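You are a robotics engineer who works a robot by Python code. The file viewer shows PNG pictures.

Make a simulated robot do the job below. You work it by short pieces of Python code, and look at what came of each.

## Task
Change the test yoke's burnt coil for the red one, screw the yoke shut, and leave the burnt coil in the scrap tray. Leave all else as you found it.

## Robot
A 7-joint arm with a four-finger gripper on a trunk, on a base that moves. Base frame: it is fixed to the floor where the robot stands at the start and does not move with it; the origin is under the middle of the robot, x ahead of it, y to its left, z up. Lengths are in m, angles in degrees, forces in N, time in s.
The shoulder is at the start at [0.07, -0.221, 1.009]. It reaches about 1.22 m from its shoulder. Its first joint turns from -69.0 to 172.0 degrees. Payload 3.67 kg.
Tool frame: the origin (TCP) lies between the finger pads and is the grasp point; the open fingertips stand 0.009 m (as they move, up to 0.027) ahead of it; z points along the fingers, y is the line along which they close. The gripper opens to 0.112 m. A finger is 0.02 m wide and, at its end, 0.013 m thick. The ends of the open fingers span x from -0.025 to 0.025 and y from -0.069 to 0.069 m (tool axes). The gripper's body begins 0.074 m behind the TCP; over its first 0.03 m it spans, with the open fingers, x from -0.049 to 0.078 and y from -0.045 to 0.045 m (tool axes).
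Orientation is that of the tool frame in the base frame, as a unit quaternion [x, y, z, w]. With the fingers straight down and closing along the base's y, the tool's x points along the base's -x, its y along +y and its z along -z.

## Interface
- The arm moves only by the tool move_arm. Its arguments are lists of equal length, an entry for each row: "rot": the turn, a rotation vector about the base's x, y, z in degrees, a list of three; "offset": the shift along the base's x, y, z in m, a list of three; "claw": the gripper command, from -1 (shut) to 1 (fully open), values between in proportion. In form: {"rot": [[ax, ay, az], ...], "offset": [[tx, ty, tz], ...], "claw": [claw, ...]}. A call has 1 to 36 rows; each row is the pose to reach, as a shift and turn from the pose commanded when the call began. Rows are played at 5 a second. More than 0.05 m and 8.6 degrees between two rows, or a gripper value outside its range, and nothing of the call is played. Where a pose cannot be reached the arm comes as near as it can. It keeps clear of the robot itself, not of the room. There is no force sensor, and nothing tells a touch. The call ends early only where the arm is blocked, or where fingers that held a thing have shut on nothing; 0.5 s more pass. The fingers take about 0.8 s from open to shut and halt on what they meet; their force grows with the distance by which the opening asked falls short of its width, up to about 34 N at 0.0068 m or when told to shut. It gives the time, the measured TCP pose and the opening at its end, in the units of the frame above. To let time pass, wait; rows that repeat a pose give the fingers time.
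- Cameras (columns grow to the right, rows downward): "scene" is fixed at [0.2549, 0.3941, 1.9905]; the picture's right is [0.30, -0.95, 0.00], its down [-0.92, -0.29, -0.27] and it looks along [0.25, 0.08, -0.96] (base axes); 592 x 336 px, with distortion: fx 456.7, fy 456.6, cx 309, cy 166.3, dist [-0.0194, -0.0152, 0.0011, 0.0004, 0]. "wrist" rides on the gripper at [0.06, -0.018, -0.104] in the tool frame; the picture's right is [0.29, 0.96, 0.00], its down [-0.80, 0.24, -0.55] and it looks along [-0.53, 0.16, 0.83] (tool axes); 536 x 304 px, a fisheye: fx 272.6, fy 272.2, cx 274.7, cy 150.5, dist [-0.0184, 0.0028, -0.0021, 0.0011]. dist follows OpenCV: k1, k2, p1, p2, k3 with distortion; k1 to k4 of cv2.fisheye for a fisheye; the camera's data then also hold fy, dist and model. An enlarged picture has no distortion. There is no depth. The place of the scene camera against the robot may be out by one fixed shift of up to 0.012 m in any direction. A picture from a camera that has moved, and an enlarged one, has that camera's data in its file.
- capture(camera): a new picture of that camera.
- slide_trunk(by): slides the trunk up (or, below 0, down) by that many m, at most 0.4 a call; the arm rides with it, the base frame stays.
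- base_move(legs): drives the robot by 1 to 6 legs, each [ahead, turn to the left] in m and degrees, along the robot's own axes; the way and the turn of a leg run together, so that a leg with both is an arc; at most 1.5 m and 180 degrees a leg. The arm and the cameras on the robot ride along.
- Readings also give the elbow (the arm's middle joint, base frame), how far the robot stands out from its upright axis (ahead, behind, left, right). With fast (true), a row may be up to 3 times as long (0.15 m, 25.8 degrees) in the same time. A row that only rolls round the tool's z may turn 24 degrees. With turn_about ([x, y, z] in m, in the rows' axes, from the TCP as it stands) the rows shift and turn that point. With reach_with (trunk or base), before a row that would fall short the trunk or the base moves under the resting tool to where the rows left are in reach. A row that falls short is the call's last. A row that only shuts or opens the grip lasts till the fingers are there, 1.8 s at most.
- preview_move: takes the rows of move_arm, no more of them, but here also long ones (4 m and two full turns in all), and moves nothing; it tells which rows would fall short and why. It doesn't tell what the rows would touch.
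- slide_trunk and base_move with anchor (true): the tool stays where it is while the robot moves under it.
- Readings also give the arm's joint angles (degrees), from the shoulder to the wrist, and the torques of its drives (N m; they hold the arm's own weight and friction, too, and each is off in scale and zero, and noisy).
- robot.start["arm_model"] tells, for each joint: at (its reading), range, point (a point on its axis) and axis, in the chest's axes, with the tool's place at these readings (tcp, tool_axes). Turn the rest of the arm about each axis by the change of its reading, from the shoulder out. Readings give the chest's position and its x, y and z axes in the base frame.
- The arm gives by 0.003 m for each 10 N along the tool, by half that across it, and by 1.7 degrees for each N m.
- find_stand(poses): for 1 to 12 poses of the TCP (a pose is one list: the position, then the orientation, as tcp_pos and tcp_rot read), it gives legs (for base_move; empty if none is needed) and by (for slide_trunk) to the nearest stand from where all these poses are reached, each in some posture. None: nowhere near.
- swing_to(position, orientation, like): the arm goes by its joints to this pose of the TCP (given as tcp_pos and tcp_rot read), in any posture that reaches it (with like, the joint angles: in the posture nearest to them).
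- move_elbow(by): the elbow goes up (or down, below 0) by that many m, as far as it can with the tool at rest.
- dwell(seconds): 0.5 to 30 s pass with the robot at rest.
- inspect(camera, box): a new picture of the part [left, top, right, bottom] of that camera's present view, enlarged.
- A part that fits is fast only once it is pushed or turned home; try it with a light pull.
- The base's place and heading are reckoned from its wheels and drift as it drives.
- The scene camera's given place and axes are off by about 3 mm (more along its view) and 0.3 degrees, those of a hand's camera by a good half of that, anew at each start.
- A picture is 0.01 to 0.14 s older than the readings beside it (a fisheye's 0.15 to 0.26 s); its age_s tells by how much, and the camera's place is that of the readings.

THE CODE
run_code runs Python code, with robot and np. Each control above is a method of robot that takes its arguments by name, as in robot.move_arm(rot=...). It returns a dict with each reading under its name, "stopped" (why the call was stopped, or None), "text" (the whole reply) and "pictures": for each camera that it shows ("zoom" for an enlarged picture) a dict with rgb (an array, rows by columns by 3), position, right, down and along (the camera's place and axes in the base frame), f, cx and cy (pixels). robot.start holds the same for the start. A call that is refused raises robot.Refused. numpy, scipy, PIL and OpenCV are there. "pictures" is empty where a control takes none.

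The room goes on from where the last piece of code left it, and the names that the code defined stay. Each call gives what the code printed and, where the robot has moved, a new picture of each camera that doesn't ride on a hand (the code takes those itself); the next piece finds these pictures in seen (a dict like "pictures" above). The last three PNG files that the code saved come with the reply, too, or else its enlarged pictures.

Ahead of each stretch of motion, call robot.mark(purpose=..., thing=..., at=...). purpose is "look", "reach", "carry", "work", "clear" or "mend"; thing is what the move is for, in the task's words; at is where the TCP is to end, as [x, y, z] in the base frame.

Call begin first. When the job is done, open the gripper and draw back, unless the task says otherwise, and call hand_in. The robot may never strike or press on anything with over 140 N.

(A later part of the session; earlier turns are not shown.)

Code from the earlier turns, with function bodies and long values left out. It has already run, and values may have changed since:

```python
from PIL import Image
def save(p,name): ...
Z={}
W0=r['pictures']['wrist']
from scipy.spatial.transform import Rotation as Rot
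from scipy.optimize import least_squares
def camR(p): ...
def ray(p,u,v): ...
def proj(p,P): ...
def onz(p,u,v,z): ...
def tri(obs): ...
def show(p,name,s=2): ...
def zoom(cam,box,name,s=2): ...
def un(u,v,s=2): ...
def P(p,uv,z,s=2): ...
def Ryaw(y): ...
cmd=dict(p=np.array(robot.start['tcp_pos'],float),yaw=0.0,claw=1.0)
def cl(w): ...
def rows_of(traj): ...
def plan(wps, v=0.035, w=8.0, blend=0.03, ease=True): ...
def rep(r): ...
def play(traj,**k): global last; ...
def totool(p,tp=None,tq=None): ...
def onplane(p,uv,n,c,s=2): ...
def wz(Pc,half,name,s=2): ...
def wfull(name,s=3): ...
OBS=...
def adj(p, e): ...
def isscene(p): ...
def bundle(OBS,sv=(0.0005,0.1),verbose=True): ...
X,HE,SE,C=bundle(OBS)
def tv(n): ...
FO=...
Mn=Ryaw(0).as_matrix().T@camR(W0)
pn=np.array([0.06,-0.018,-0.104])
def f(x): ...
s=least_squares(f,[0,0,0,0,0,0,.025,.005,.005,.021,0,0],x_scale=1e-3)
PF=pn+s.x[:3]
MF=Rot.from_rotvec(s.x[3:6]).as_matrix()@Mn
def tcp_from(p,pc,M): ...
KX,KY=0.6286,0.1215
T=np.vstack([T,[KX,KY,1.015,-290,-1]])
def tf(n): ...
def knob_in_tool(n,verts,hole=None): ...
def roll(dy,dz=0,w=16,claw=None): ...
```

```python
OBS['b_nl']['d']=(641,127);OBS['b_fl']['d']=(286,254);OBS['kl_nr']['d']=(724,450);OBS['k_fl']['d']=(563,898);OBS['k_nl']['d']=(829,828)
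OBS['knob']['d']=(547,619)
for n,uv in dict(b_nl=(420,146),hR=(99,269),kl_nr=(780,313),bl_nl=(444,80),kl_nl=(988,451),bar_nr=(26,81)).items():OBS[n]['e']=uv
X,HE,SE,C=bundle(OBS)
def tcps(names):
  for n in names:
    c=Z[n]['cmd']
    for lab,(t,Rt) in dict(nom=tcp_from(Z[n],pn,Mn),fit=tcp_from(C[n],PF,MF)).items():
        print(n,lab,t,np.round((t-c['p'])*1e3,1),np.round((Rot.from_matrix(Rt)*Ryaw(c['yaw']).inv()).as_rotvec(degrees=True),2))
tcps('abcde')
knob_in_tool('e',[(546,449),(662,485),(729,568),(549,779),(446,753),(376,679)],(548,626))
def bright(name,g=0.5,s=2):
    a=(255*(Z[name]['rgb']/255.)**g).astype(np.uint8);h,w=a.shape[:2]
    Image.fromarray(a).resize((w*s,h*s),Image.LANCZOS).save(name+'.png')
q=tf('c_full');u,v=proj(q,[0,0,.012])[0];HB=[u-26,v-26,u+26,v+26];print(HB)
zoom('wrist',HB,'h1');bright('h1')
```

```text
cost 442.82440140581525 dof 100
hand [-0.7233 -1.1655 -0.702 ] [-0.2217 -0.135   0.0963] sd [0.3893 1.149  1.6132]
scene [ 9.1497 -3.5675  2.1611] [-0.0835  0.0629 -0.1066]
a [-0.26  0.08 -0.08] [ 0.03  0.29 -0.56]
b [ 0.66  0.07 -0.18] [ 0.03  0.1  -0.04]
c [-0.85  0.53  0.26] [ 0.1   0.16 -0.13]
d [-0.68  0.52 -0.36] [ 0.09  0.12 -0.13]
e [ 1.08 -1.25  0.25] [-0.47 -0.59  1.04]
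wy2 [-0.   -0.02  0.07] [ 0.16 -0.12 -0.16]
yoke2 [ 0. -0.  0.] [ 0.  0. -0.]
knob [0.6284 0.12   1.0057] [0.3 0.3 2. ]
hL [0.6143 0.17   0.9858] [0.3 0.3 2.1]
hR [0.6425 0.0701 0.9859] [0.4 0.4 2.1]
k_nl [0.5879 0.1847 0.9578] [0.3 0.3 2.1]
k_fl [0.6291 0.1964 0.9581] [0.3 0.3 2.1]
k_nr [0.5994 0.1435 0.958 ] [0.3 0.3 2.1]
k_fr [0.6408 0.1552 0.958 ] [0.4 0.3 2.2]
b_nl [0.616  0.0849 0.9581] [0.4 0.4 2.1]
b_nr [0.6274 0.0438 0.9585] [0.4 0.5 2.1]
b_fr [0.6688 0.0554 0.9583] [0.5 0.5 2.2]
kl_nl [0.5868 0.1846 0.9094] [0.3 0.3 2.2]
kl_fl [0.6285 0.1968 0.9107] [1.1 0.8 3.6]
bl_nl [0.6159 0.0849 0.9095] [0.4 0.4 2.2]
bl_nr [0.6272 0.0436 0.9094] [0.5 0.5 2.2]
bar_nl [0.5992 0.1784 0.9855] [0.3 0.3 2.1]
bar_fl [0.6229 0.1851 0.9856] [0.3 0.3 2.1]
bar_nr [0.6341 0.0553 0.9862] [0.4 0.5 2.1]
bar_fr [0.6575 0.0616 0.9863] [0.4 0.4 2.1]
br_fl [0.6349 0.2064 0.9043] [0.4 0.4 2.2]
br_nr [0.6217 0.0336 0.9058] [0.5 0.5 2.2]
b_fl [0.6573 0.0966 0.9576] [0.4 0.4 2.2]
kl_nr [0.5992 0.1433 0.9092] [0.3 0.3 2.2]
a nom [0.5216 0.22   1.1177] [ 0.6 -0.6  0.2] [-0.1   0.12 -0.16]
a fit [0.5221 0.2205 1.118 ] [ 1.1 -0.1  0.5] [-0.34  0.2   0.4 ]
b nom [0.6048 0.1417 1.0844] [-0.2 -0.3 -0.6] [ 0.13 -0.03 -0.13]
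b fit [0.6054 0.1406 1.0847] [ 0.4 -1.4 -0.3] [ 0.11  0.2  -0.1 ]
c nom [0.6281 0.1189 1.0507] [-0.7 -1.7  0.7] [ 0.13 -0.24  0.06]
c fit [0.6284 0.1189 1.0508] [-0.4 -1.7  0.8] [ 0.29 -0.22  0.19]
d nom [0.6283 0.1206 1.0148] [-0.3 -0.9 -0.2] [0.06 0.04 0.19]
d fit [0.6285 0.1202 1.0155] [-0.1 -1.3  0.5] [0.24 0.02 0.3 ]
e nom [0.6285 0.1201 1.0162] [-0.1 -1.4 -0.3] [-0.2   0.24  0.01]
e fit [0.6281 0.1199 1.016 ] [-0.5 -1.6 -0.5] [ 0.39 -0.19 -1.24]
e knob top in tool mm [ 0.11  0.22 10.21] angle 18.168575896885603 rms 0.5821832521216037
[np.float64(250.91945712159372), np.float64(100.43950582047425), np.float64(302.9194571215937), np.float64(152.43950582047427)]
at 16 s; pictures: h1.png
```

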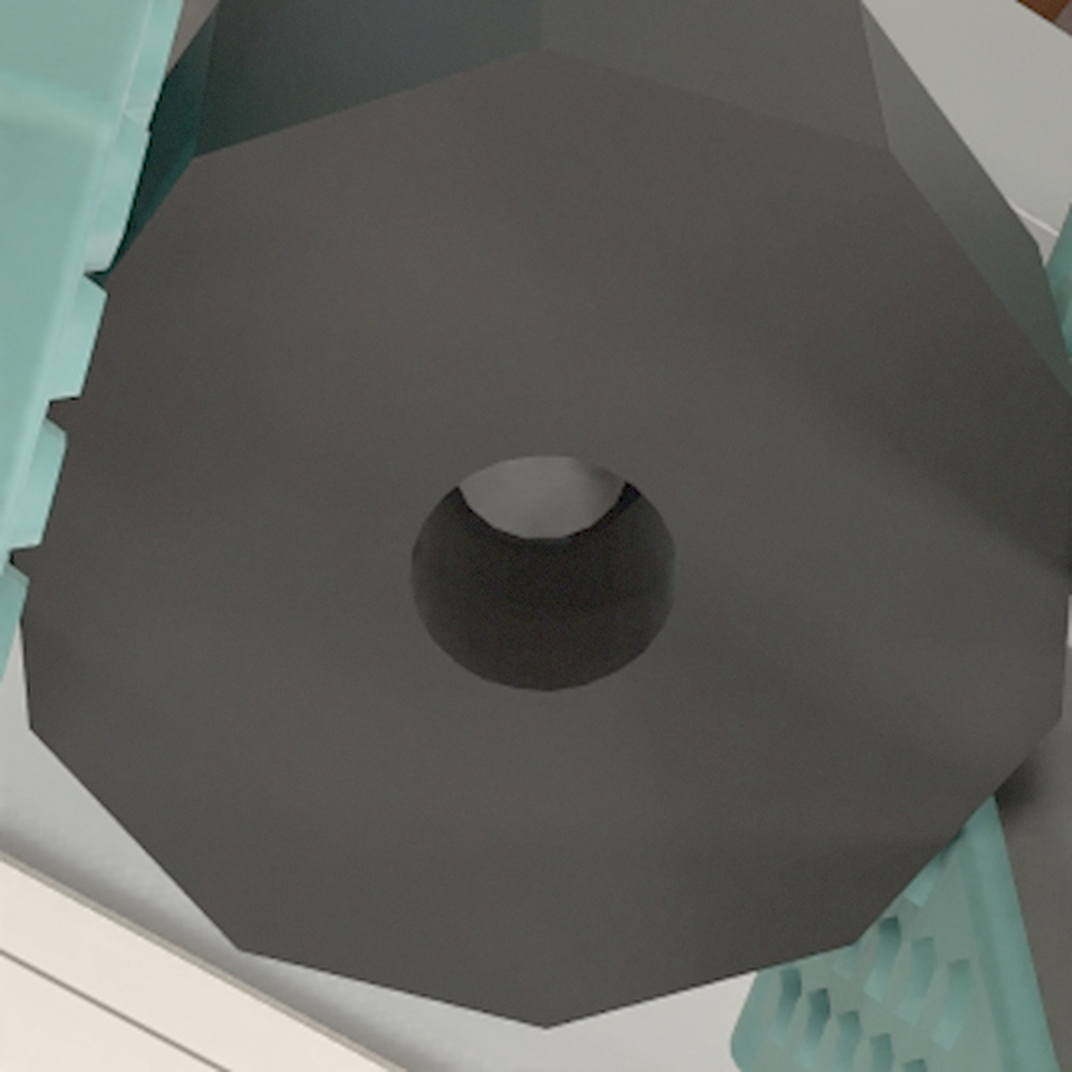

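```python
for n in('hR','bar_nr'):OBS[n].pop('e')
X,HE,SE,C=bundle(OBS);tcps('abcde')
print('bar hole now',P(C['e'],(99,269),X['hR'][2]))
zoom('wrist',HB,'h1')
def crop(name,box,s=6,g=.6,out=None):
    a=(255*(Z[name]['rgb']/255.)**g).astype(np.uint8);b=[x//2 for x in box]
    im=Image.fromarray(a).crop(b);im=im.resize((im.width*s,im.height*s),Image.LANCZOS);im.save((out or name+'_c')+'.png')
crop('b',(534,418,654,538),16);crop('d',(488,560,608,680),16)
```

```text
cost 394.41952563374826 dof 96
hand [-0.6907 -0.8431 -0.5443] [-0.1326 -0.134   0.0941] sd [0.3934 1.1513 1.6134]
scene [ 9.1963 -2.8406  1.6772] [-0.0331  0.0488 -0.0442]
a [-0.37 -0.04 -0.1 ] [ 0.03  0.27 -0.52]
b [ 0.64  0.03 -0.05] [ 0.03  0.09 -0.02]
c [-0.69  0.24  0.17] [ 0.06  0.12 -0.1 ]
d [-0.6   0.24 -0.26] [ 0.06  0.11 -0.13]
e [ 1.   -0.56  0.18] [-0.31 -0.52  0.89]
wy2 [-0.03  0.03  0.02] [ 0.1  -0.11 -0.09]
yoke2 [ 0. -0. -0.] [-0.  0. -0.]
knob [0.6282 0.12   1.0054] [0.3 0.3 2.1]
hL [0.6142 0.17   0.9856] [0.3 0.3 2.1]
hR [0.6423 0.07   0.9855] [0.4 0.4 2.1]
k_nl [0.5879 0.1848 0.9575] [0.3 0.3 2.1]
k_fl [0.6291 0.1964 0.9578] [0.3 0.3 2.1]
k_nr [0.5993 0.1435 0.9577] [0.3 0.3 2.1]
k_fr [0.6408 0.1552 0.9577] [0.4 0.3 2.2]
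b_nl [0.616  0.085  0.9578] [0.4 0.4 2.1]
b_nr [0.6273 0.0437 0.958 ] [0.4 0.5 2.1]
b_fr [0.6688 0.0552 0.9578] [0.5 0.5 2.3]
kl_nl [0.5866 0.1847 0.9092] [0.3 0.4 2.2]
kl_fl [0.6286 0.1968 0.9102] [1.1 0.8 3.7]
bl_nl [0.616  0.0849 0.909 ] [0.4 0.4 2.3]
bl_nr [0.627  0.0435 0.909 ] [0.5 0.5 2.2]
bar_nl [0.5991 0.1785 0.9852] [0.3 0.3 2.1]
bar_fl [0.6228 0.1851 0.9853] [0.3 0.3 2.1]
bar_nr [0.6338 0.0549 0.9855] [0.4 0.5 2.1]
bar_fr [0.6574 0.0616 0.9859] [0.5 0.4 2.1]
br_fl [0.6349 0.2064 0.9039] [0.4 0.4 2.2]
br_nr [0.6216 0.0335 0.9053] [0.5 0.6 2.2]
b_fl [0.6572 0.0966 0.9574] [0.4 0.4 2.2]
kl_nr [0.5991 0.1433 0.9088] [0.3 0.3 2.2]
a nom [0.5216 0.22   1.1177] [ 0.6 -0.6  0.2] [-0.1   0.12 -0.16]
a fit [0.522  0.2204 1.1179] [ 1.  -0.2  0.4] [-0.26  0.2   0.36]
b nom [0.6048 0.1417 1.0844] [-0.2 -0.3 -0.6] [ 0.13 -0.03 -0.13]
b fit [0.6051 0.1406 1.0846] [ 0.1 -1.4 -0.4] [ 0.11  0.11 -0.12]
c nom [0.6281 0.1189 1.0507] [-0.7 -1.7  0.7] [ 0.13 -0.24  0.06]
c fit [0.6283 0.1189 1.0508] [-0.5 -1.7  0.8] [ 0.24 -0.24  0.15]
d nom [0.6283 0.1206 1.0148] [-0.3 -0.9 -0.2] [0.06 0.04 0.19]
d fit [0.6284 0.1203 1.0152] [-0.2 -1.2  0.2] [0.18 0.   0.3 ]
e nom [0.6285 0.1201 1.0162] [-0.1 -1.4 -0.3] [-0.2   0.24  0.01]
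e fit [0.6283 0.1203 1.0162] [-0.3 -1.2 -0.3] [ 0.18 -0.05 -1.08]
bar hole now [0.6431 0.0706 0.9855]
at 16 s; pictures: h1.png, b_c.png, d_c.png
```

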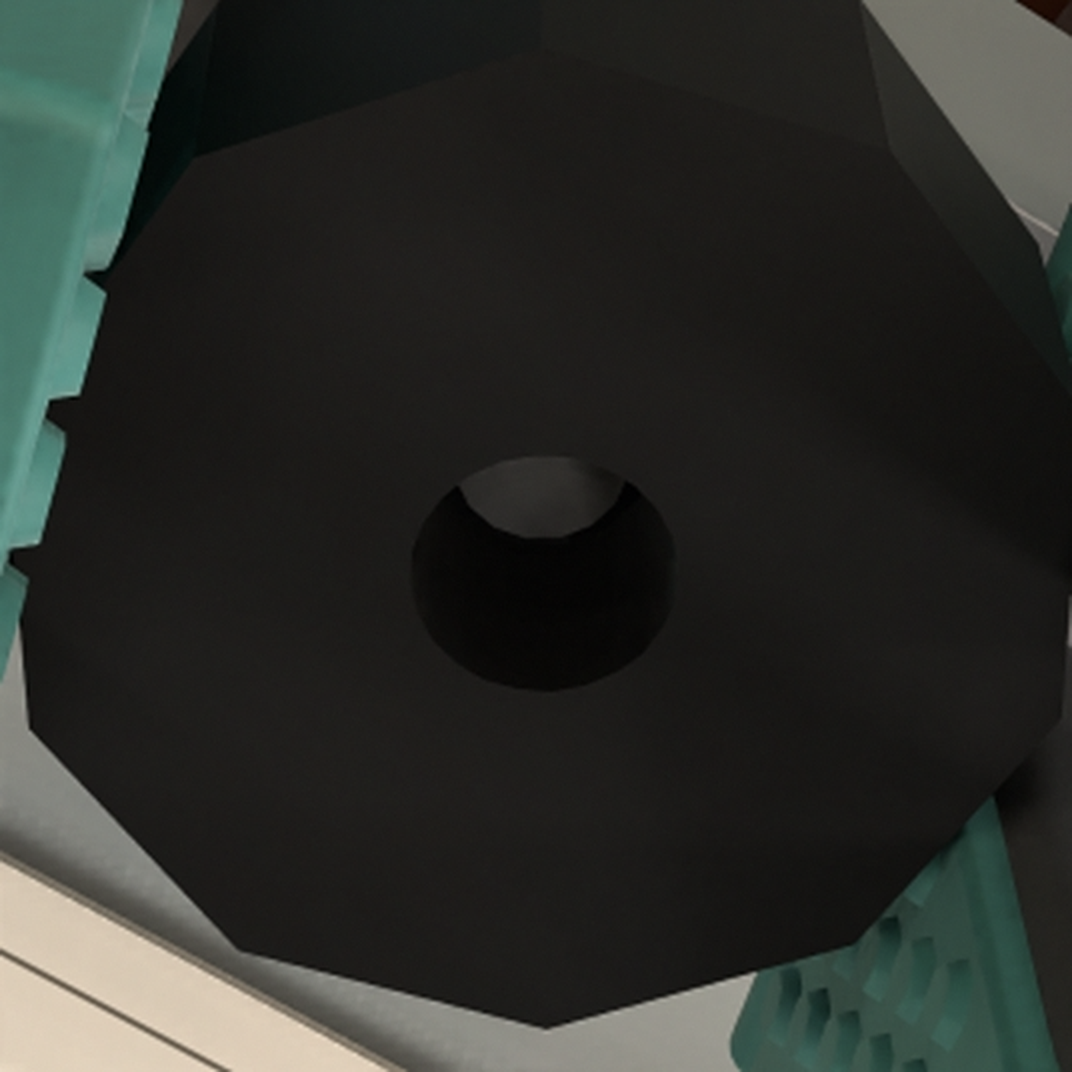

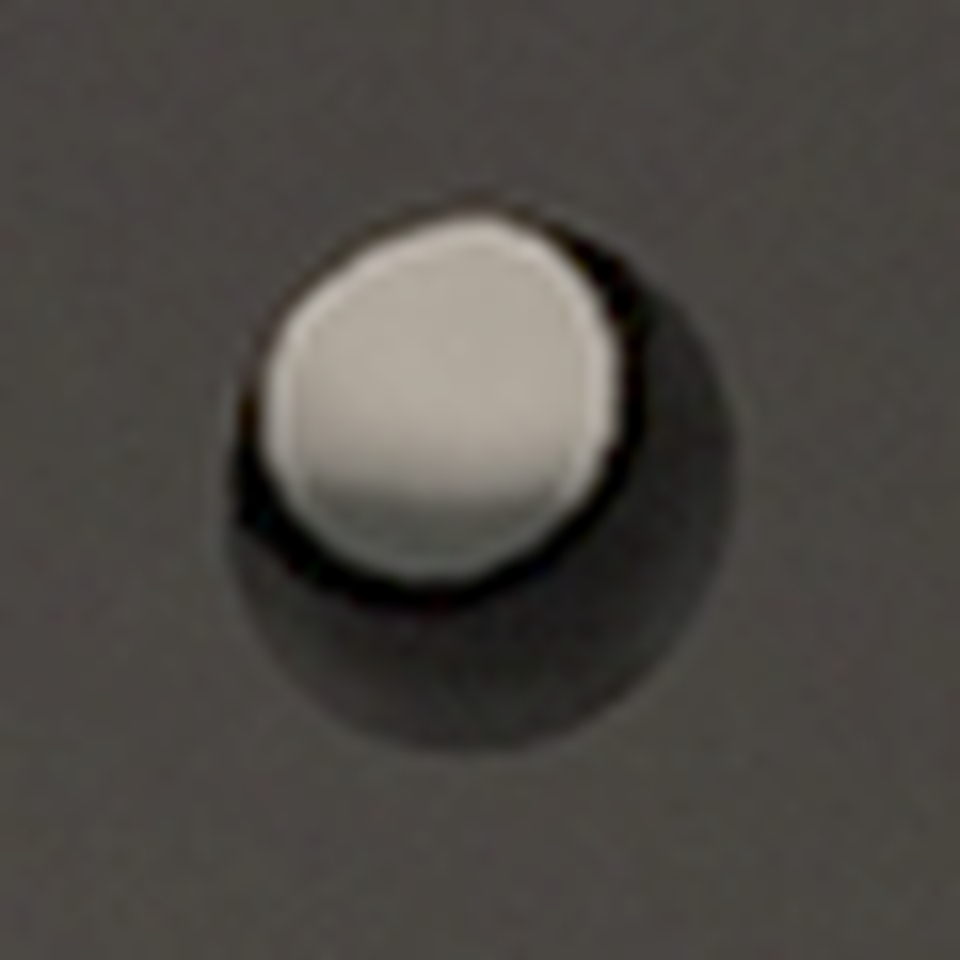

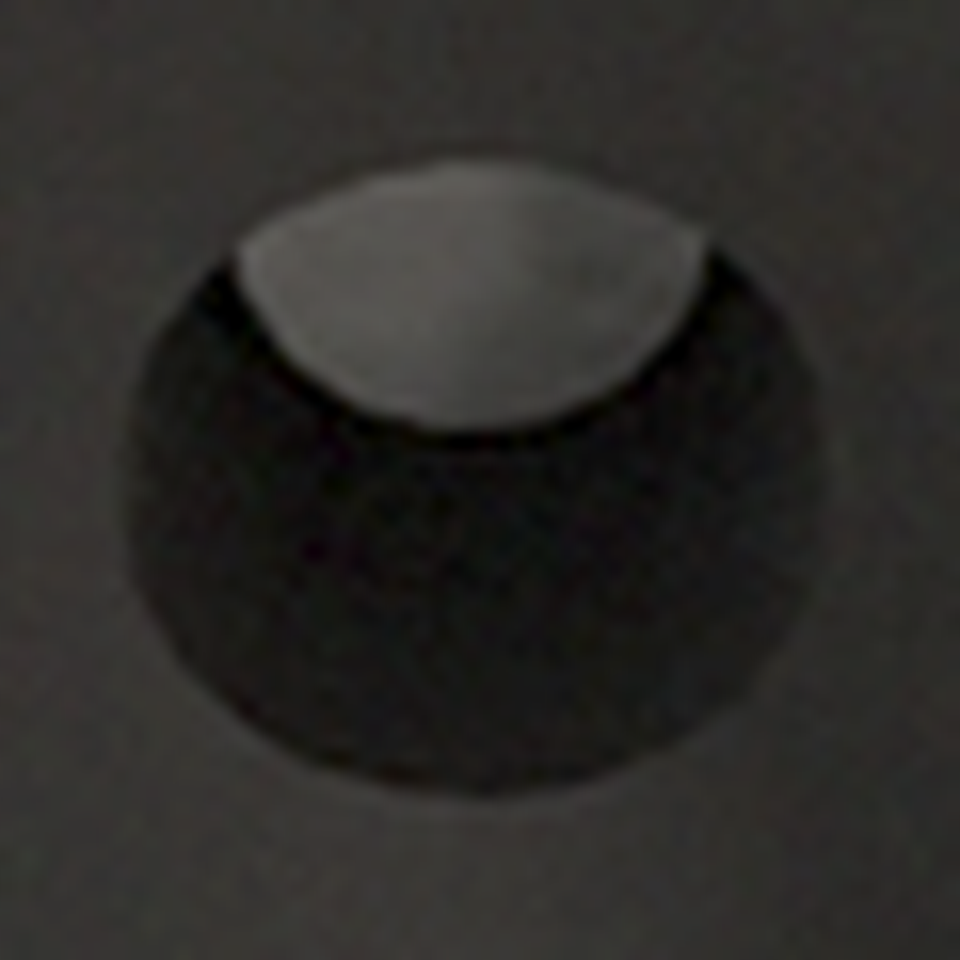

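```python
Eo={n:OBS[n].pop('e') for n in OBS if 'e' in OBS[n]}
X,HE,SE,C=bundle(OBS);tcps('abcd')
pe=adj(Z['e'],HE)
for n,uv in Eo.items():print(n,np.round((P(pe,uv,X[n][2])-X[n])*1e3,2))
print('hR',np.round((P(pe,(99,269),X['hR'][2])-X['hR'])*1e3,2))
def stud_depth(n,kc,far,r=.0032):
    q=tf(n);d=-(PF[:2]-kc[:2]);d/=np.linalg.norm(d)
    p=onplane(q,far,[*d,0],d@kc[:2]+r);return (p[2]-kc[2])*1e3
print(stud_depth('d',np.array([.00028,.00012,.010]),(547,560+434/8)),stud_depth('h1',np.array([.00011,.00022,.01021]),(543,539)))
zoom('scene',[405,152,505,208],'y3')
print(np.linalg.norm(P(C['b'],(534+258/8,467),.996)-P(C['b'],(534+620/8,467),.996)),np.linalg.norm(P(C['b'],(534+222/8,478),1.005)-P(C['b'],(534+740/8,478),1.005)))
```

```text
cost 52.835193718365225 dof 88
hand [-0.8768 -0.3675 -0.4982] [ 0.0328 -0.0491  0.0051] sd [0.4291 1.1669 1.6139]
scene [ 7.403  -2.8824  3.5115] [0.0552 0.1428 0.2362]
a [-0.09 -0.45  0.21] [ 0.05  0.18 -0.2 ]
b [ 0.36 -0.02  0.27] [ 0.   -0.01  0.08]
c [-0.2   0.28  0.06] [-0.04 -0.03  0.07]
d [-0.12  0.15 -0.33] [-0.05 -0.04  0.03]
wy2 [-0.01  0.01 -0.24] [ 0.05 -0.11  0.03]
yoke2 [ 0. -0.  0.] [-0.  0. -0.]
knob [0.6281 0.1205 1.005 ] [0.4 0.4 2.1]
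hL [0.6141 0.1704 0.9855] [0.3 0.3 2.1]
hR [0.6421 0.0703 0.9847] [0.5 0.5 2.1]
k_nl [0.5879 0.1853 0.9573] [0.3 0.3 2.1]
k_fl [0.6291 0.1968 0.9577] [0.4 0.4 2.1]
k_nr [0.5992 0.144  0.9574] [0.4 0.4 2.2]
k_fr [0.6407 0.1556 0.9577] [0.4 0.4 2.2]
b_nl [0.6156 0.0853 0.9569] [0.4 0.4 2.1]
b_nr [0.6271 0.0439 0.9571] [0.5 0.5 2.2]
b_fr [0.6687 0.0552 0.9563] [0.6 0.6 2.3]
kl_nl [0.5883 0.1852 0.9074] [0.7 0.7 3.1]
kl_fl [0.6295 0.1969 0.9083] [1.2 0.9 3.9]
bl_nl [0.6154 0.0852 0.9081] [0.6 0.6 2.4]
bl_nr [0.6267 0.0438 0.9081] [0.6 0.6 2.2]
bar_nl [0.5991 0.179  0.9852] [0.3 0.3 2.1]
bar_fl [0.6228 0.1855 0.9853] [0.4 0.4 2.1]
bar_nr [0.6336 0.0552 0.9847] [0.5 0.5 2.1]
bar_fr [0.6573 0.0617 0.9849] [0.5 0.5 2.2]
br_fl [0.6351 0.2069 0.9041] [0.4 0.4 2.3]
br_nr [0.6213 0.0339 0.9044] [0.6 0.6 2.2]
b_fl [0.6572 0.0969 0.9566] [0.5 0.4 2.2]
kl_nr [0.5991 0.1438 0.9086] [0.4 0.4 2.3]
a nom [0.5216 0.22   1.1177] [ 0.6 -0.6  0.2] [-0.1   0.12 -0.16]
a fit [0.5221 0.2205 1.1174] [ 1.1 -0.1 -0.1] [-0.05  0.11  0.17]
b nom [0.6048 0.1417 1.0844] [-0.2 -0.3 -0.6] [ 0.13 -0.03 -0.13]
b fit [0.6048 0.1411 1.0843] [-0.2 -0.9 -0.7] [ 0.12 -0.02 -0.14]
c nom [0.6281 0.1189 1.0507] [-0.7 -1.7  0.7] [ 0.13 -0.24  0.06]
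c fit [0.6281 0.1192 1.051 ] [-0.7 -1.4  1. ] [ 0.18 -0.25  0.05]
d nom [0.6283 0.1206 1.0148] [-0.3 -0.9 -0.2] [0.06 0.04 0.19]
d fit [0.6283 0.1205 1.0154] [-0.3 -1.   0.4] [ 0.12 -0.01  0.2 ]
b_nl [ 1.5  -0.84  0.  ]
kl_nl [-4.62 -1.76  0.  ]
bl_nl [ 1.31 -1.06  0.  ]
kl_nr [-1.35 -1.72  0.  ]
hR [2.25 0.3  0.  ]
6.883613225052607 8.213841177065442
0.006401124800455928 0.008770230532692037
at 16 s; pictures: y3.png
```

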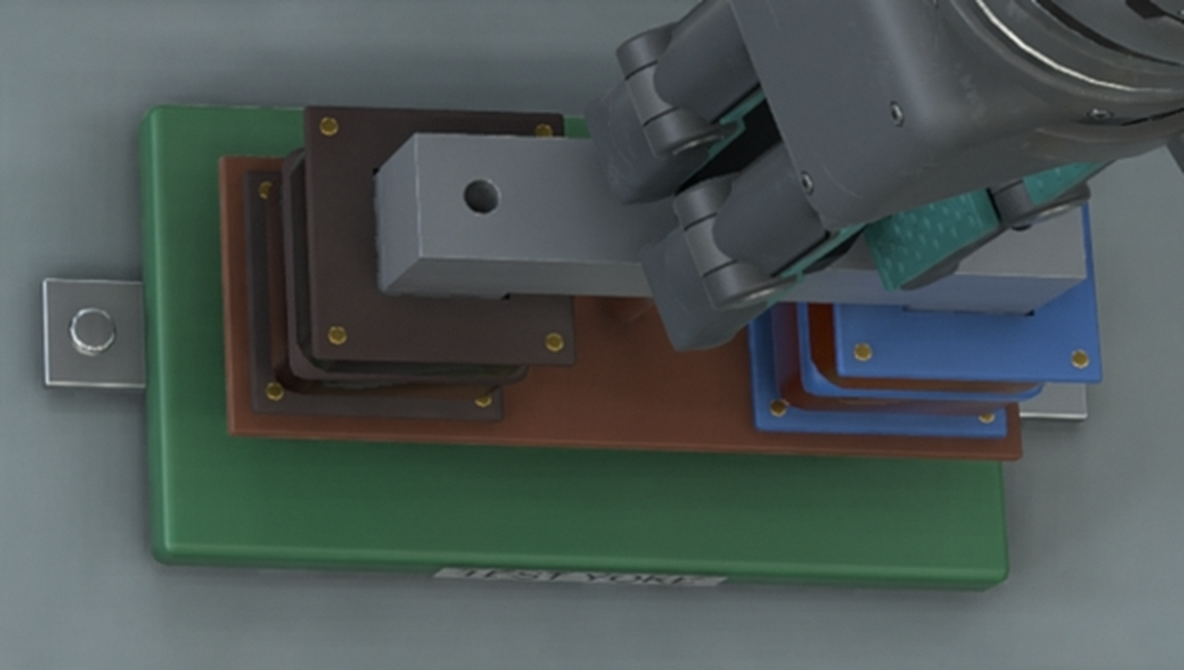

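```python
p=wz([0.6281,0.1205,0.995],95,'e2')
for n in('e','e2'):print({k:v for k,v in Z[n].items() if k!='rgb'})
```

```text
{'position': array([0.5893, 0.072 , 1.1205]), 'right': array([-0.7752,  0.6317,  0.0015]), 'down': array([0.5283, 0.647 , 0.5499]), 'along': array([ 0.3465,  0.427 , -0.8353]), 'f': 673.4, 'cx': 266.8, 'cy': 368.3, 'age_s': 0.195, 'tp': [0.6285, 0.1218, 1.0153], 'tq': [-0.293, 0.956, 0.0, -0.003], 'cmd': {'p': array([0.6286, 0.1215, 1.0165]), 'yaw': 34.0, 'claw': -1.0}}
{'position': array([0.5893, 0.072 , 1.1205]), 'right': array([-0.7752,  0.6317,  0.0015]), 'down': array([0.5283, 0.647 , 0.5499]), 'along': array([ 0.3465,  0.427 , -0.8353]), 'f': 673.4, 'cx': 266.8, 'cy': 368.3, 'age_s': 0.195, 'tp': [0.6285, 0.1218, 1.0153], 'tq': [-0.293, 0.956, 0.0, -0.003], 'cmd': {'p': array([0.6286, 0.1215, 1.0165]), 'yaw': 34.0, 'claw': -1.0}}
at 16 s; pictures: e2.png
```

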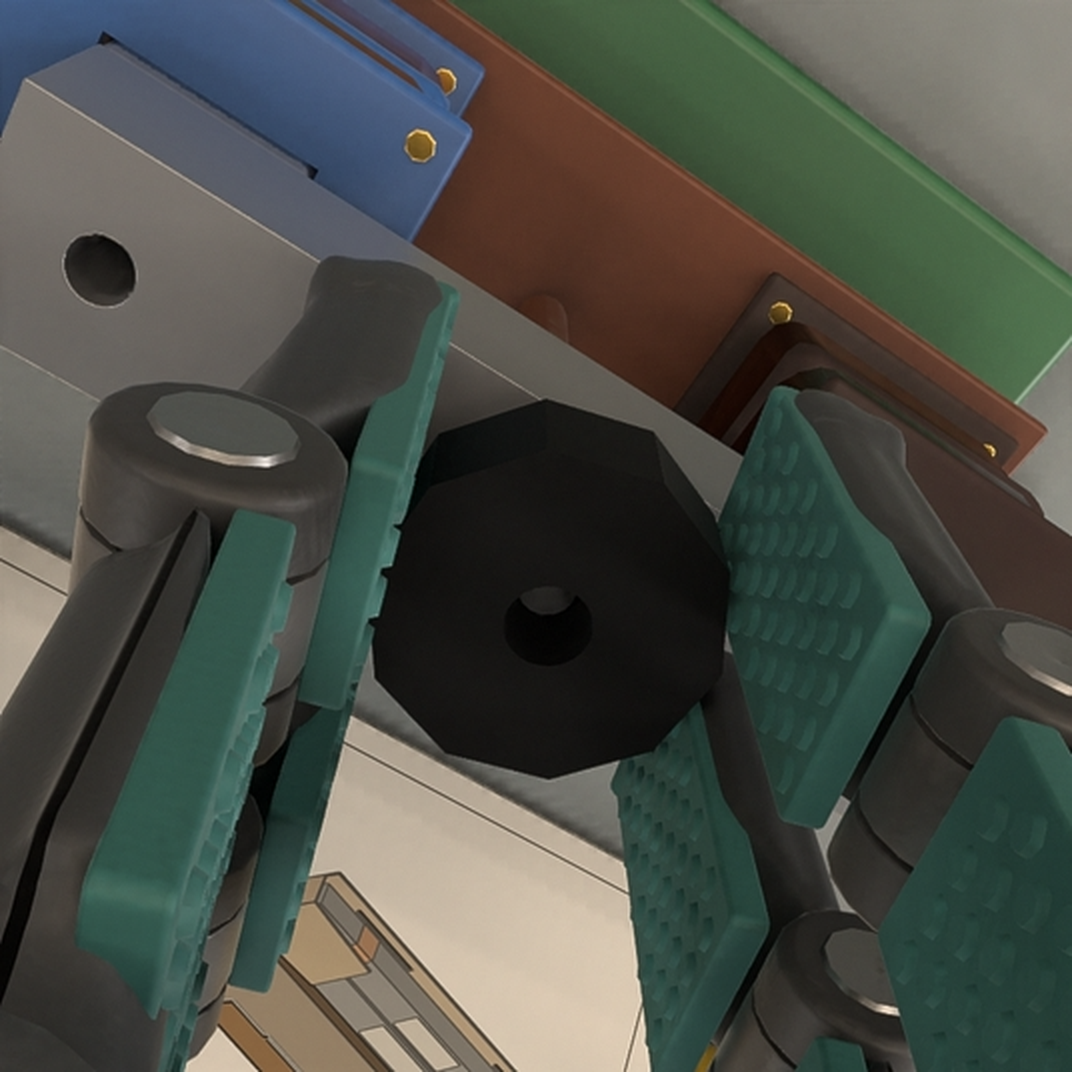

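```python
last=robot.dwell(seconds=0.5);rep(last)
p=wz([0.6281,0.1205,0.995],95,'e2')
print({k:v for k,v in p.items() if k!='rgb'})
```

```text
t 16.8 stopped None cmd [0.6286 0.1215 1.0165] 34.0 err mm [-0.1  0.3 -1.2] rot err [-0.1   0.33  0.08] open 0.0324
  q [107.9, 18.1, 95.0, 100.9, 109.0, 96.9, -129.3] tq [35.42, -1.29, 26.24, -9.43, -0.37, 0.11, 0.15] elbow [0.5487, -0.3485, 1.169] chest 1.0091
{'position': array([0.5893, 0.072 , 1.1205]), 'right': array([-0.7752,  0.6318,  0.0016]), 'down': array([0.5284, 0.647 , 0.5498]), 'along': array([ 0.3463,  0.4269, -0.8354]), 'f': 673.4, 'cx': 266.8, 'cy': 368.3, 'age_s': 0.204, 'tp': [0.6285, 0.1218, 1.0153], 'tq': [-0.293, 0.956, 0.0, -0.003], 'cmd': {'p': array([0.6286, 0.1215, 1.0165]), 'yaw': 34.0, 'claw': -1.0}}
at 17 s; pictures: scene, e2.png
```

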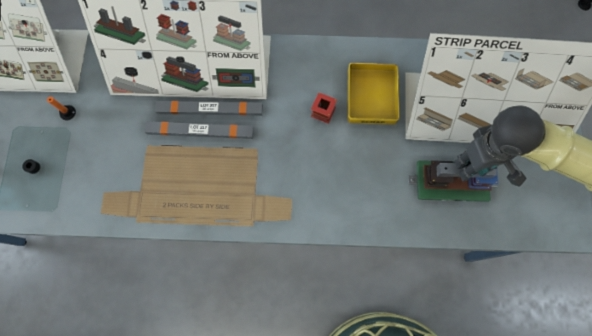

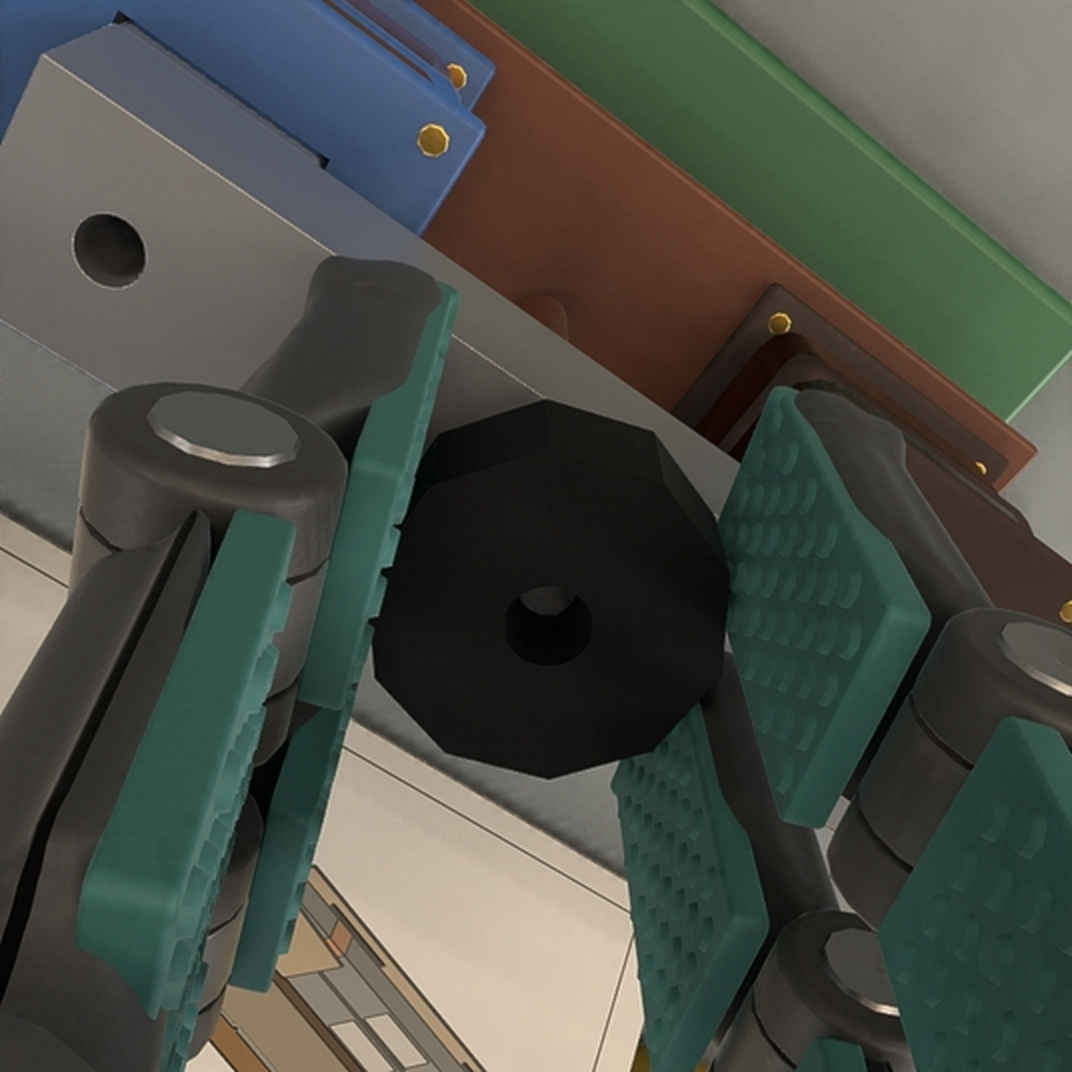

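```python
for n,uv in dict(b_nl=(433,140),hR=(110,251),kl_nr=(780,323),bl_nl=(455,76),bar_nr=(44,55)).items():OBS[n]['e2']=uv
X,HE,SE,C=bundle(OBS,verbose=False);tcps(['d','e2']);print(HE,X['knob'])
PITCH=0.0015;turned=324
def grip_row(T,c):
    r=np.array(T[-1] if T is not None else [*cmd['p'],cmd['yaw'],0],float);r[4]=c;return r[None]
def unscrew(y0,y1,pull=0.001):
    global turned
    z0=1.015+PITCH*turned/360
    T=roll(y0-cmd['yaw'],z0-cmd['p'][2],w=22,claw=cl(.046))
    play(np.vstack([grip_row(None,cl(.046)),T,grip_row(T,-1)]))
    play(roll(y1-y0,PITCH*(y1-y0)/360+pull,w=20));turned+=y1-y0
    print('turned',turned,'expected depth',6.88+1.5*turned/360)
robot.mark(purpose='work',thing="test yoke's knob",at=[KX,KY,1.019])
unscrew(-290,60)
zoom('wrist',HB,'h2');bright('h2');print(tcp_from(Z['h2'],pn,Mn)[0])
```

```text
d nom [0.6283 0.1206 1.0148] [-0.3 -0.9 -0.2] [0.06 0.04 0.19]
d fit [0.6282 0.1205 1.0155] [-0.4 -1.   0.5] [0.14 0.01 0.2 ]
e2 nom [0.6285 0.1201 1.0162] [-0.1 -1.4 -0.3] [-0.2   0.25  0.01]
e2 fit [0.6284 0.1204 1.0163] [-0.2 -1.1 -0.2] [-0.11  0.14 -0.05]
[-0.0008 -0.0004 -0.0005 -0.0001 -0.0011  0.0004] [0.628  0.1204 1.0052]
t 22.0 stopped None cmd [0.6286 0.1215 1.0163] -290.0 err mm [-0.5  0.4 -0.8] rot err [ 0.03  0.16 -0.11] open 0.032
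  q [148.6, 3.3, 45.9, 101.0, 152.4, 61.2, 164.8] tq [26.54, 12.92, 11.72, -18.19, -0.42, 0.68, 0.18] elbow [0.3635, -0.2264, 1.4422] chest 1.009
t 26.4 stopped None cmd [0.6286 0.1215 1.0188] 60.0 err mm [-0.1 -0.5 -1.7] rot err [0.24 0.27 0.16] open 0.0316
  q [105.0, 17.9, 98.5, 101.0, 106.9, 99.7, -154.6] tq [36.93, 2.46, 26.73, -9.47, -0.91, 0.94, 0.21] elbow [0.5575, -0.3472, 1.1485] chest 1.0094
turned 674 expected depth 9.688333333333333
[0.627  0.1212 1.0176]
at 26 s; pictures: scene, h2.png
```

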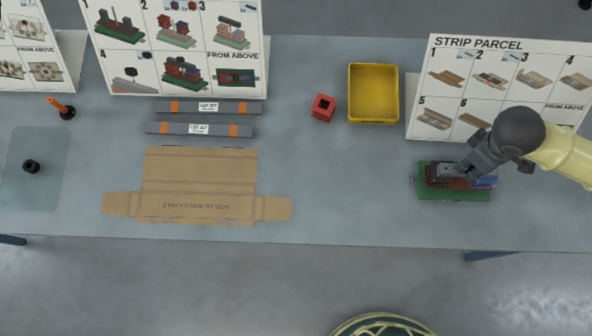

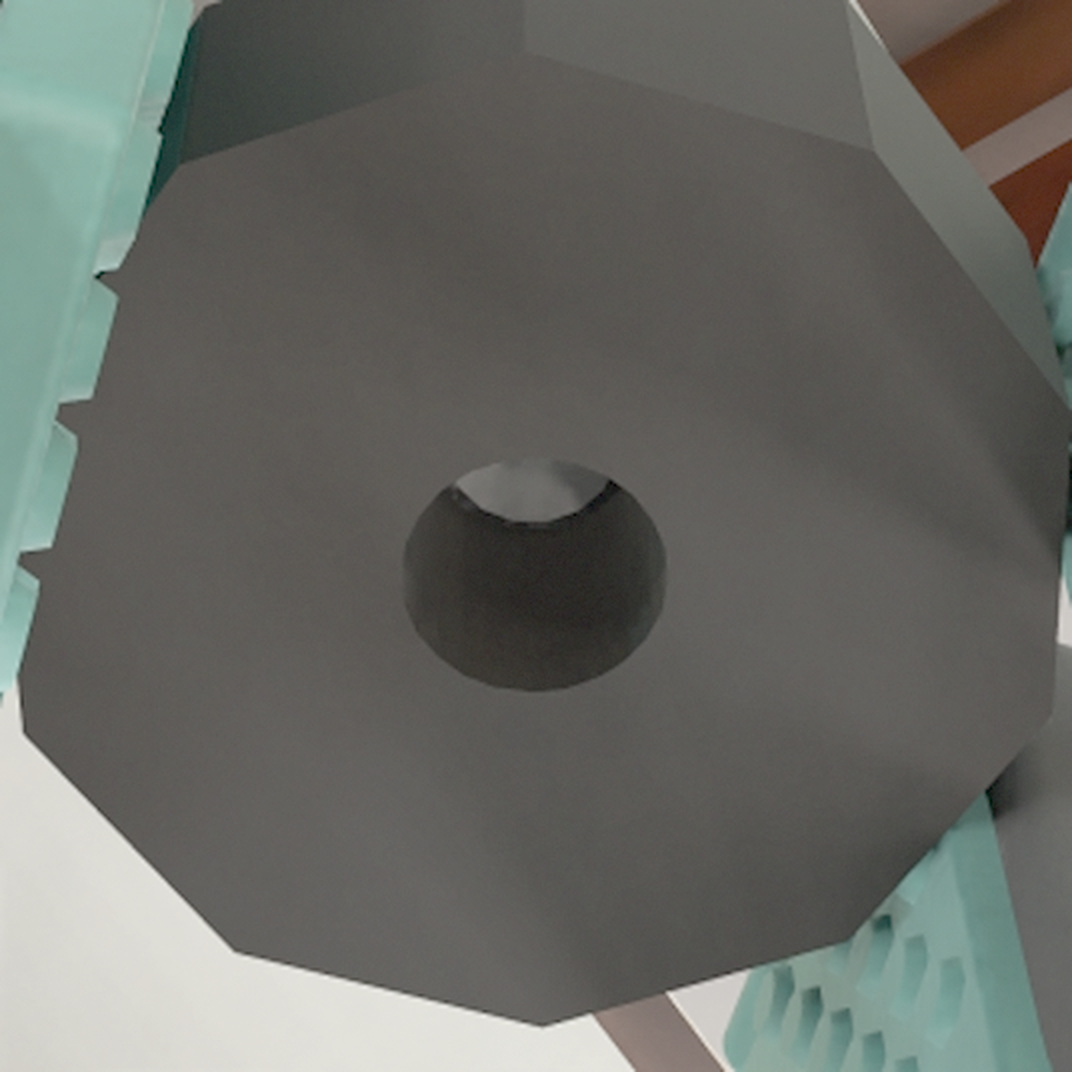

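```python
k=knob_in_tool('h2',[(525,52),(875,150),(182,163),(24,731),(235,950),(542,1026),(846,941),(1054,715)],(535,574));print(stud_depth('h2',k[:3],(535,522)))
k=knob_in_tool('h1',[(543,48),(889,150),(195,157),(31,729),(237,948),(545,1029),(853,944),(1062,719)],(543,573));print(stud_depth('h1',k[:3],(543,539)))
unscrew(-300,60)
zoom('wrist',HB,'h3');bright('h3');print(tcp_from(Z['h3'],pn,Mn)[0])
```

```text
h2 knob top in tool mm [-0.09  0.01 10.25] angle 18.195081844702063 rms 0.5017271612791
9.652237345040305
h1 knob top in tool mm [0.26 0.21 9.79] angle 18.738929676700515 rms 0.6450371826726075
8.360621948933783
t 31.7 stopped None cmd [0.6286 0.1215 1.0178] -300.0 err mm [ 0.1 -0.1 -0.3] rot err [ 0.26  0.02 -0.25] open 0.032
  q [150.2, 1.9, 44.1, 100.8, 155.1, 60.4, 172.7] tq [26.3, 13.41, 11.01, -18.42, -0.52, 0.54, 0.19] elbow [0.3514, -0.2127, 1.4486] chest 1.0095
t 36.1 stopped None cmd [0.6286 0.1215 1.0203] 60.0 err mm [-1.3 -0.5 -1.5] rot err [0.1  0.06 0.1 ] open 0.032
  q [105.6, 17.8, 98.2, 100.8, 107.3, 99.5, -154.6] tq [35.18, 1.87, 25.09, -8.65, -0.8, 0.74, 0.22] elbow [0.5583, -0.3455, 1.1483] chest 1.0091
turned 1034 expected depth 11.188333333333333
[0.6274 0.1212 1.019 ]
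at 36 s; pictures: scene, h3.png
```

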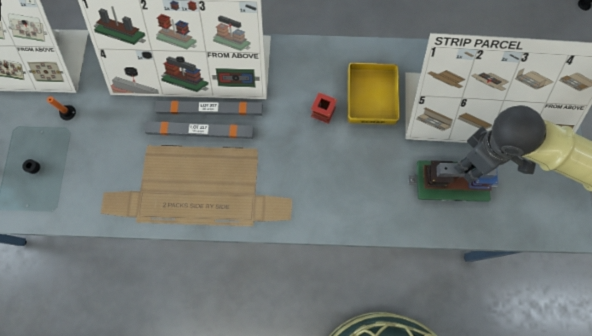

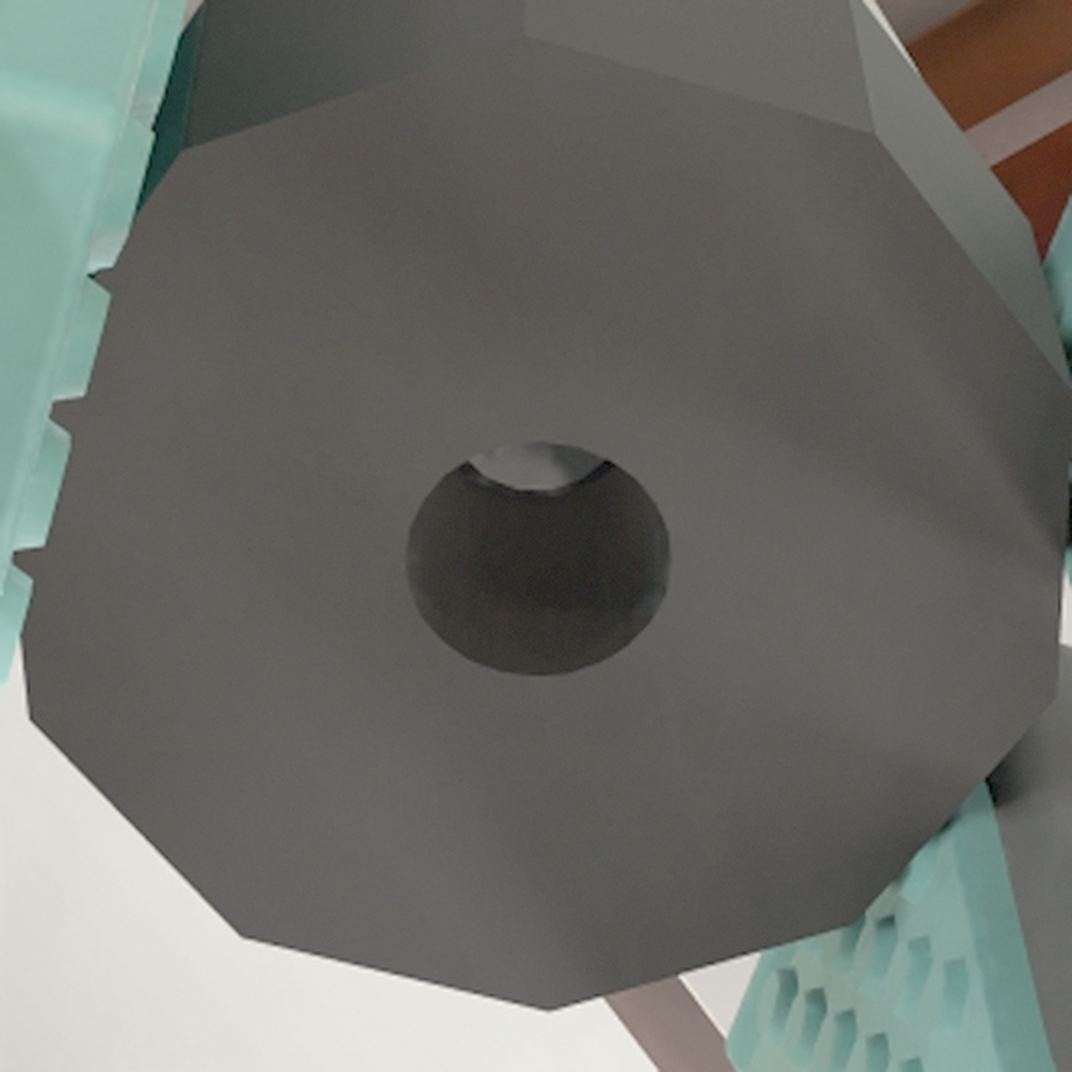

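```python
k=knob_in_tool('h3',[(526,37),(875,134),(184,151),(30,718),(243,937),(549,1011),(852,924),(1056,697)],(538,559));print(stud_depth('h3',k[:3],(538,490)))
PITCH=0.00128
unscrew(-300,66)
zoom('wrist',HB,'h4');bright('h4');print(tcp_from(Z['h4'],pn,Mn)[0])
```

```text
h3 knob top in tool mm [ 0.14  0.07 10.89] angle 17.831297149682317 rms 0.35995817618071074
11.022307635089193
t 41.0 stopped None cmd [0.6286 0.1215 1.0187] -300.0 err mm [-1.4 -0.6 -0.1] rot err [-0.16  0.04 -0.16] open 0.032
  q [150.2, 1.9, 44.2, 100.8, 154.9, 60.6, 172.8] tq [26.56, 12.19, 12.44, -18.88, -0.24, 0.13, 0.17] elbow [0.3504, -0.2108, 1.4467] chest 1.0096
t 45.4 stopped None cmd [0.6286 0.1215 1.021 ] 66.0 err mm [-0.2  0.2 -0.2] rot err [-0.1  -0.06 -0.08] open 0.032
  q [104.8, 17.6, 99.2, 100.8, 106.6, 100.5, -160.1] tq [35.14, -1.18, 26.34, -7.98, -0.2, 0.08, 0.18] elbow [0.557, -0.3453, 1.1443] chest 1.0092
turned 1400 expected depth 12.713333333333333
[0.6271 0.1207 1.0205]
at 45 s; pictures: scene, h4.png
```

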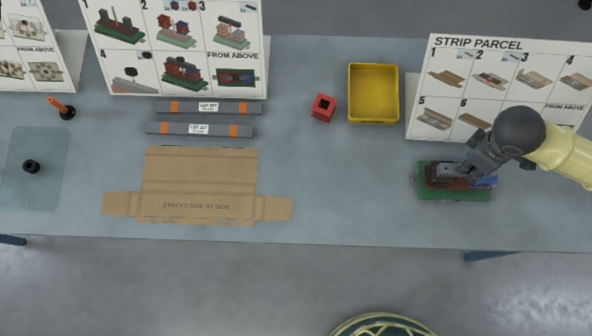

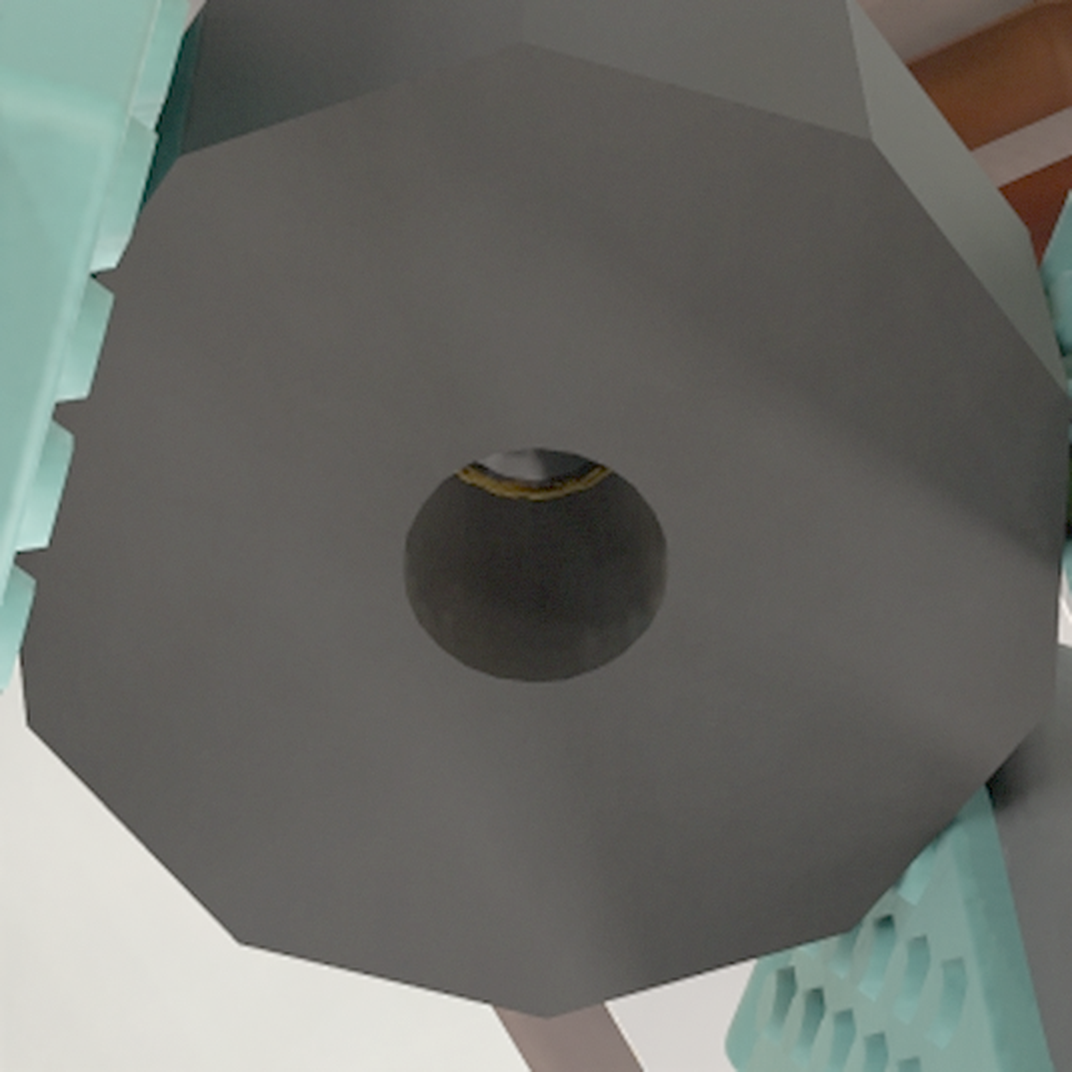

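```python
k=knob_in_tool('h4',[(522,43),(872,140),(179,156),(27,723),(240,943),(546,1018),(850,930),(1054,704)],(536,565));print(stud_depth('h4',k[:3],(536,480)))
PITCH=0.00135
unscrew(-294,66,pull=0.0022)
zoom('wrist',HB,'h5');bright('h5');print(tcp_from(Z['h5'],pn,Mn)[0])
```

```text
h4 knob top in tool mm [ 0.06 -0.01 10.59] angle 17.824435814034757 rms 0.49568048303229645
12.192958280683039
t 50.3 stopped None cmd [0.6286 0.1215 1.0202] -294.0 err mm [0.1 0.7 1.1] rot err [ 0.13  0.22 -0.24] open 0.0323
  q [148.7, 3.4, 46.2, 100.5, 152.5, 61.9, 168.8] tq [27.09, 12.82, 11.85, -17.58, -0.72, 0.61, 0.17] elbow [0.3628, -0.2228, 1.4406] chest 1.0092
t 54.7 stopped None cmd [0.6286 0.1215 1.0238] 66.0 err mm [ 0.2 -0.4  0.9] rot err [0.19 0.12 0.17] open 0.0323
  q [104.4, 17.7, 100.0, 100.6, 106.6, 101.0, -160.5] tq [34.37, 1.95, 24.33, -8.2, -0.59, 0.76, 0.26] elbow [0.56, -0.3439, 1.1425] chest 1.0096
turned 1760 expected depth 14.213333333333333
[0.6264 0.1208 1.0228]
at 55 s; pictures: scene, h5.png
```

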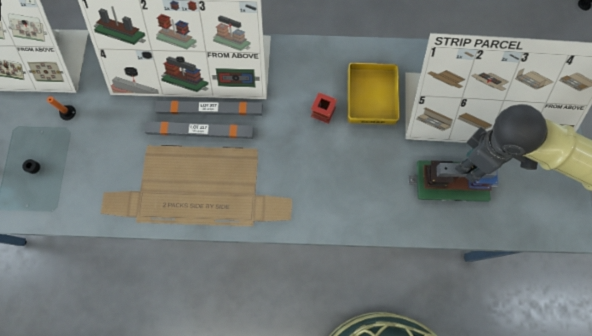

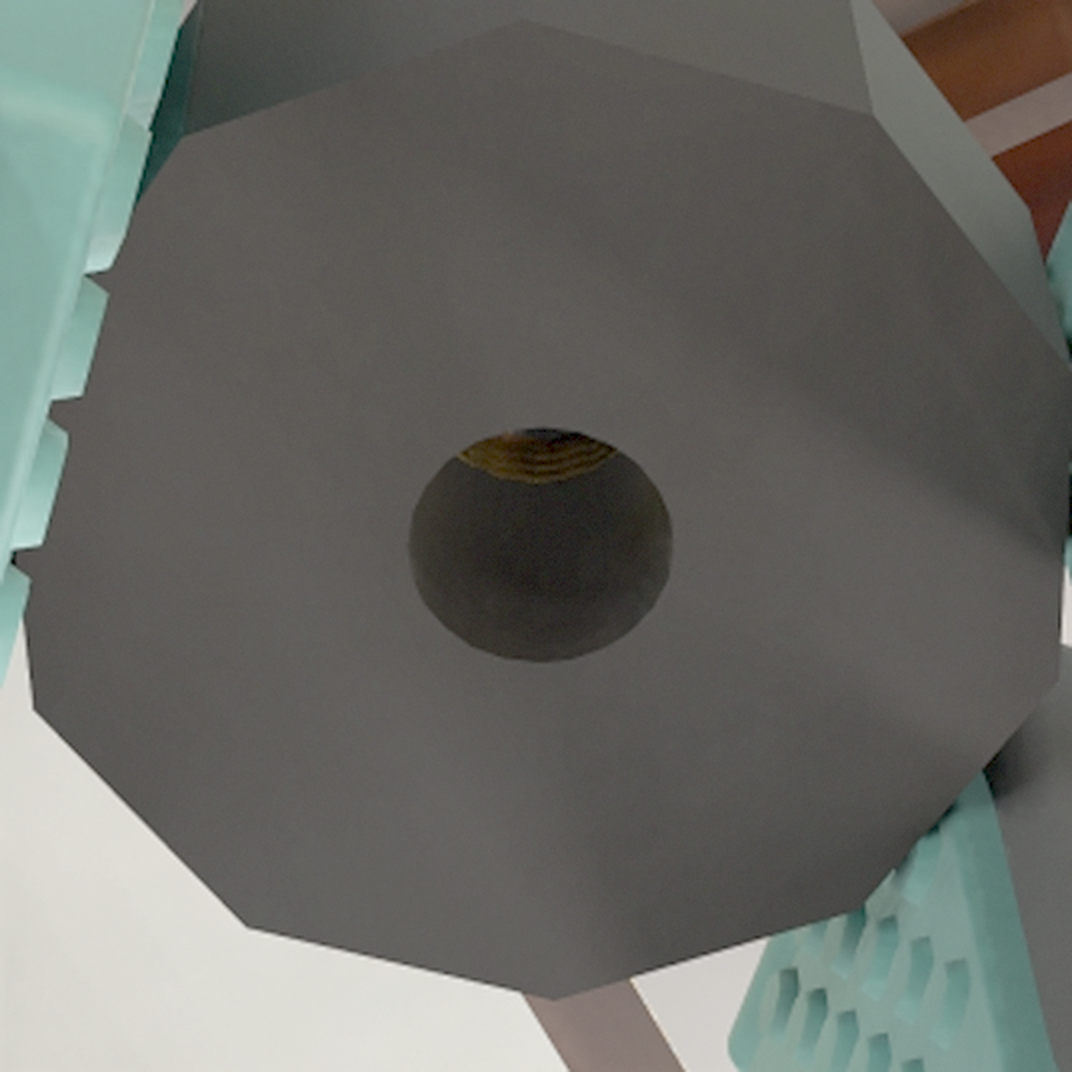

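```python
k=knob_in_tool('h5',[(522,19),(873,114),(183,137),(34,709),(248,927),(554,1000),(857,910),(1059,680)],(540,545));print(stud_depth('h5',k[:3],(540,432)))
robot.mark(purpose='carry',thing="test yoke's knob",at=[KX,KY,1.06])
play(plan([[KX,KY,1.028,66,-1]],v=.002))
zoom('wrist',HB,'h6');bright('h6');print(tcp_from(Z['h6'],pn,Mn)[0])
wz([0.6281,0.1205,1.0],110,'f');
```

```text
h5 knob top in tool mm [ 0.67 -0.03 10.88] angle 17.361409368701505 rms 0.5225142244923573
14.4892996291531
t 55.7 stopped None cmd [0.6286 0.1215 1.028 ] 66.0 err mm [ 0.  -1.1 -1.5] rot err [0.19 0.12 0.01] open 0.0323
  q [104.7, 17.5, 100.1, 100.3, 106.8, 101.2, -160.3] tq [34.86, 0.88, 24.33, -7.89, -0.38, 0.66, 0.17] elbow [0.5584, -0.3431, 1.1441] chest 1.0096
[0.6281 0.1209 1.0269]
at 56 s; pictures: scene, h6.png, f.png
```

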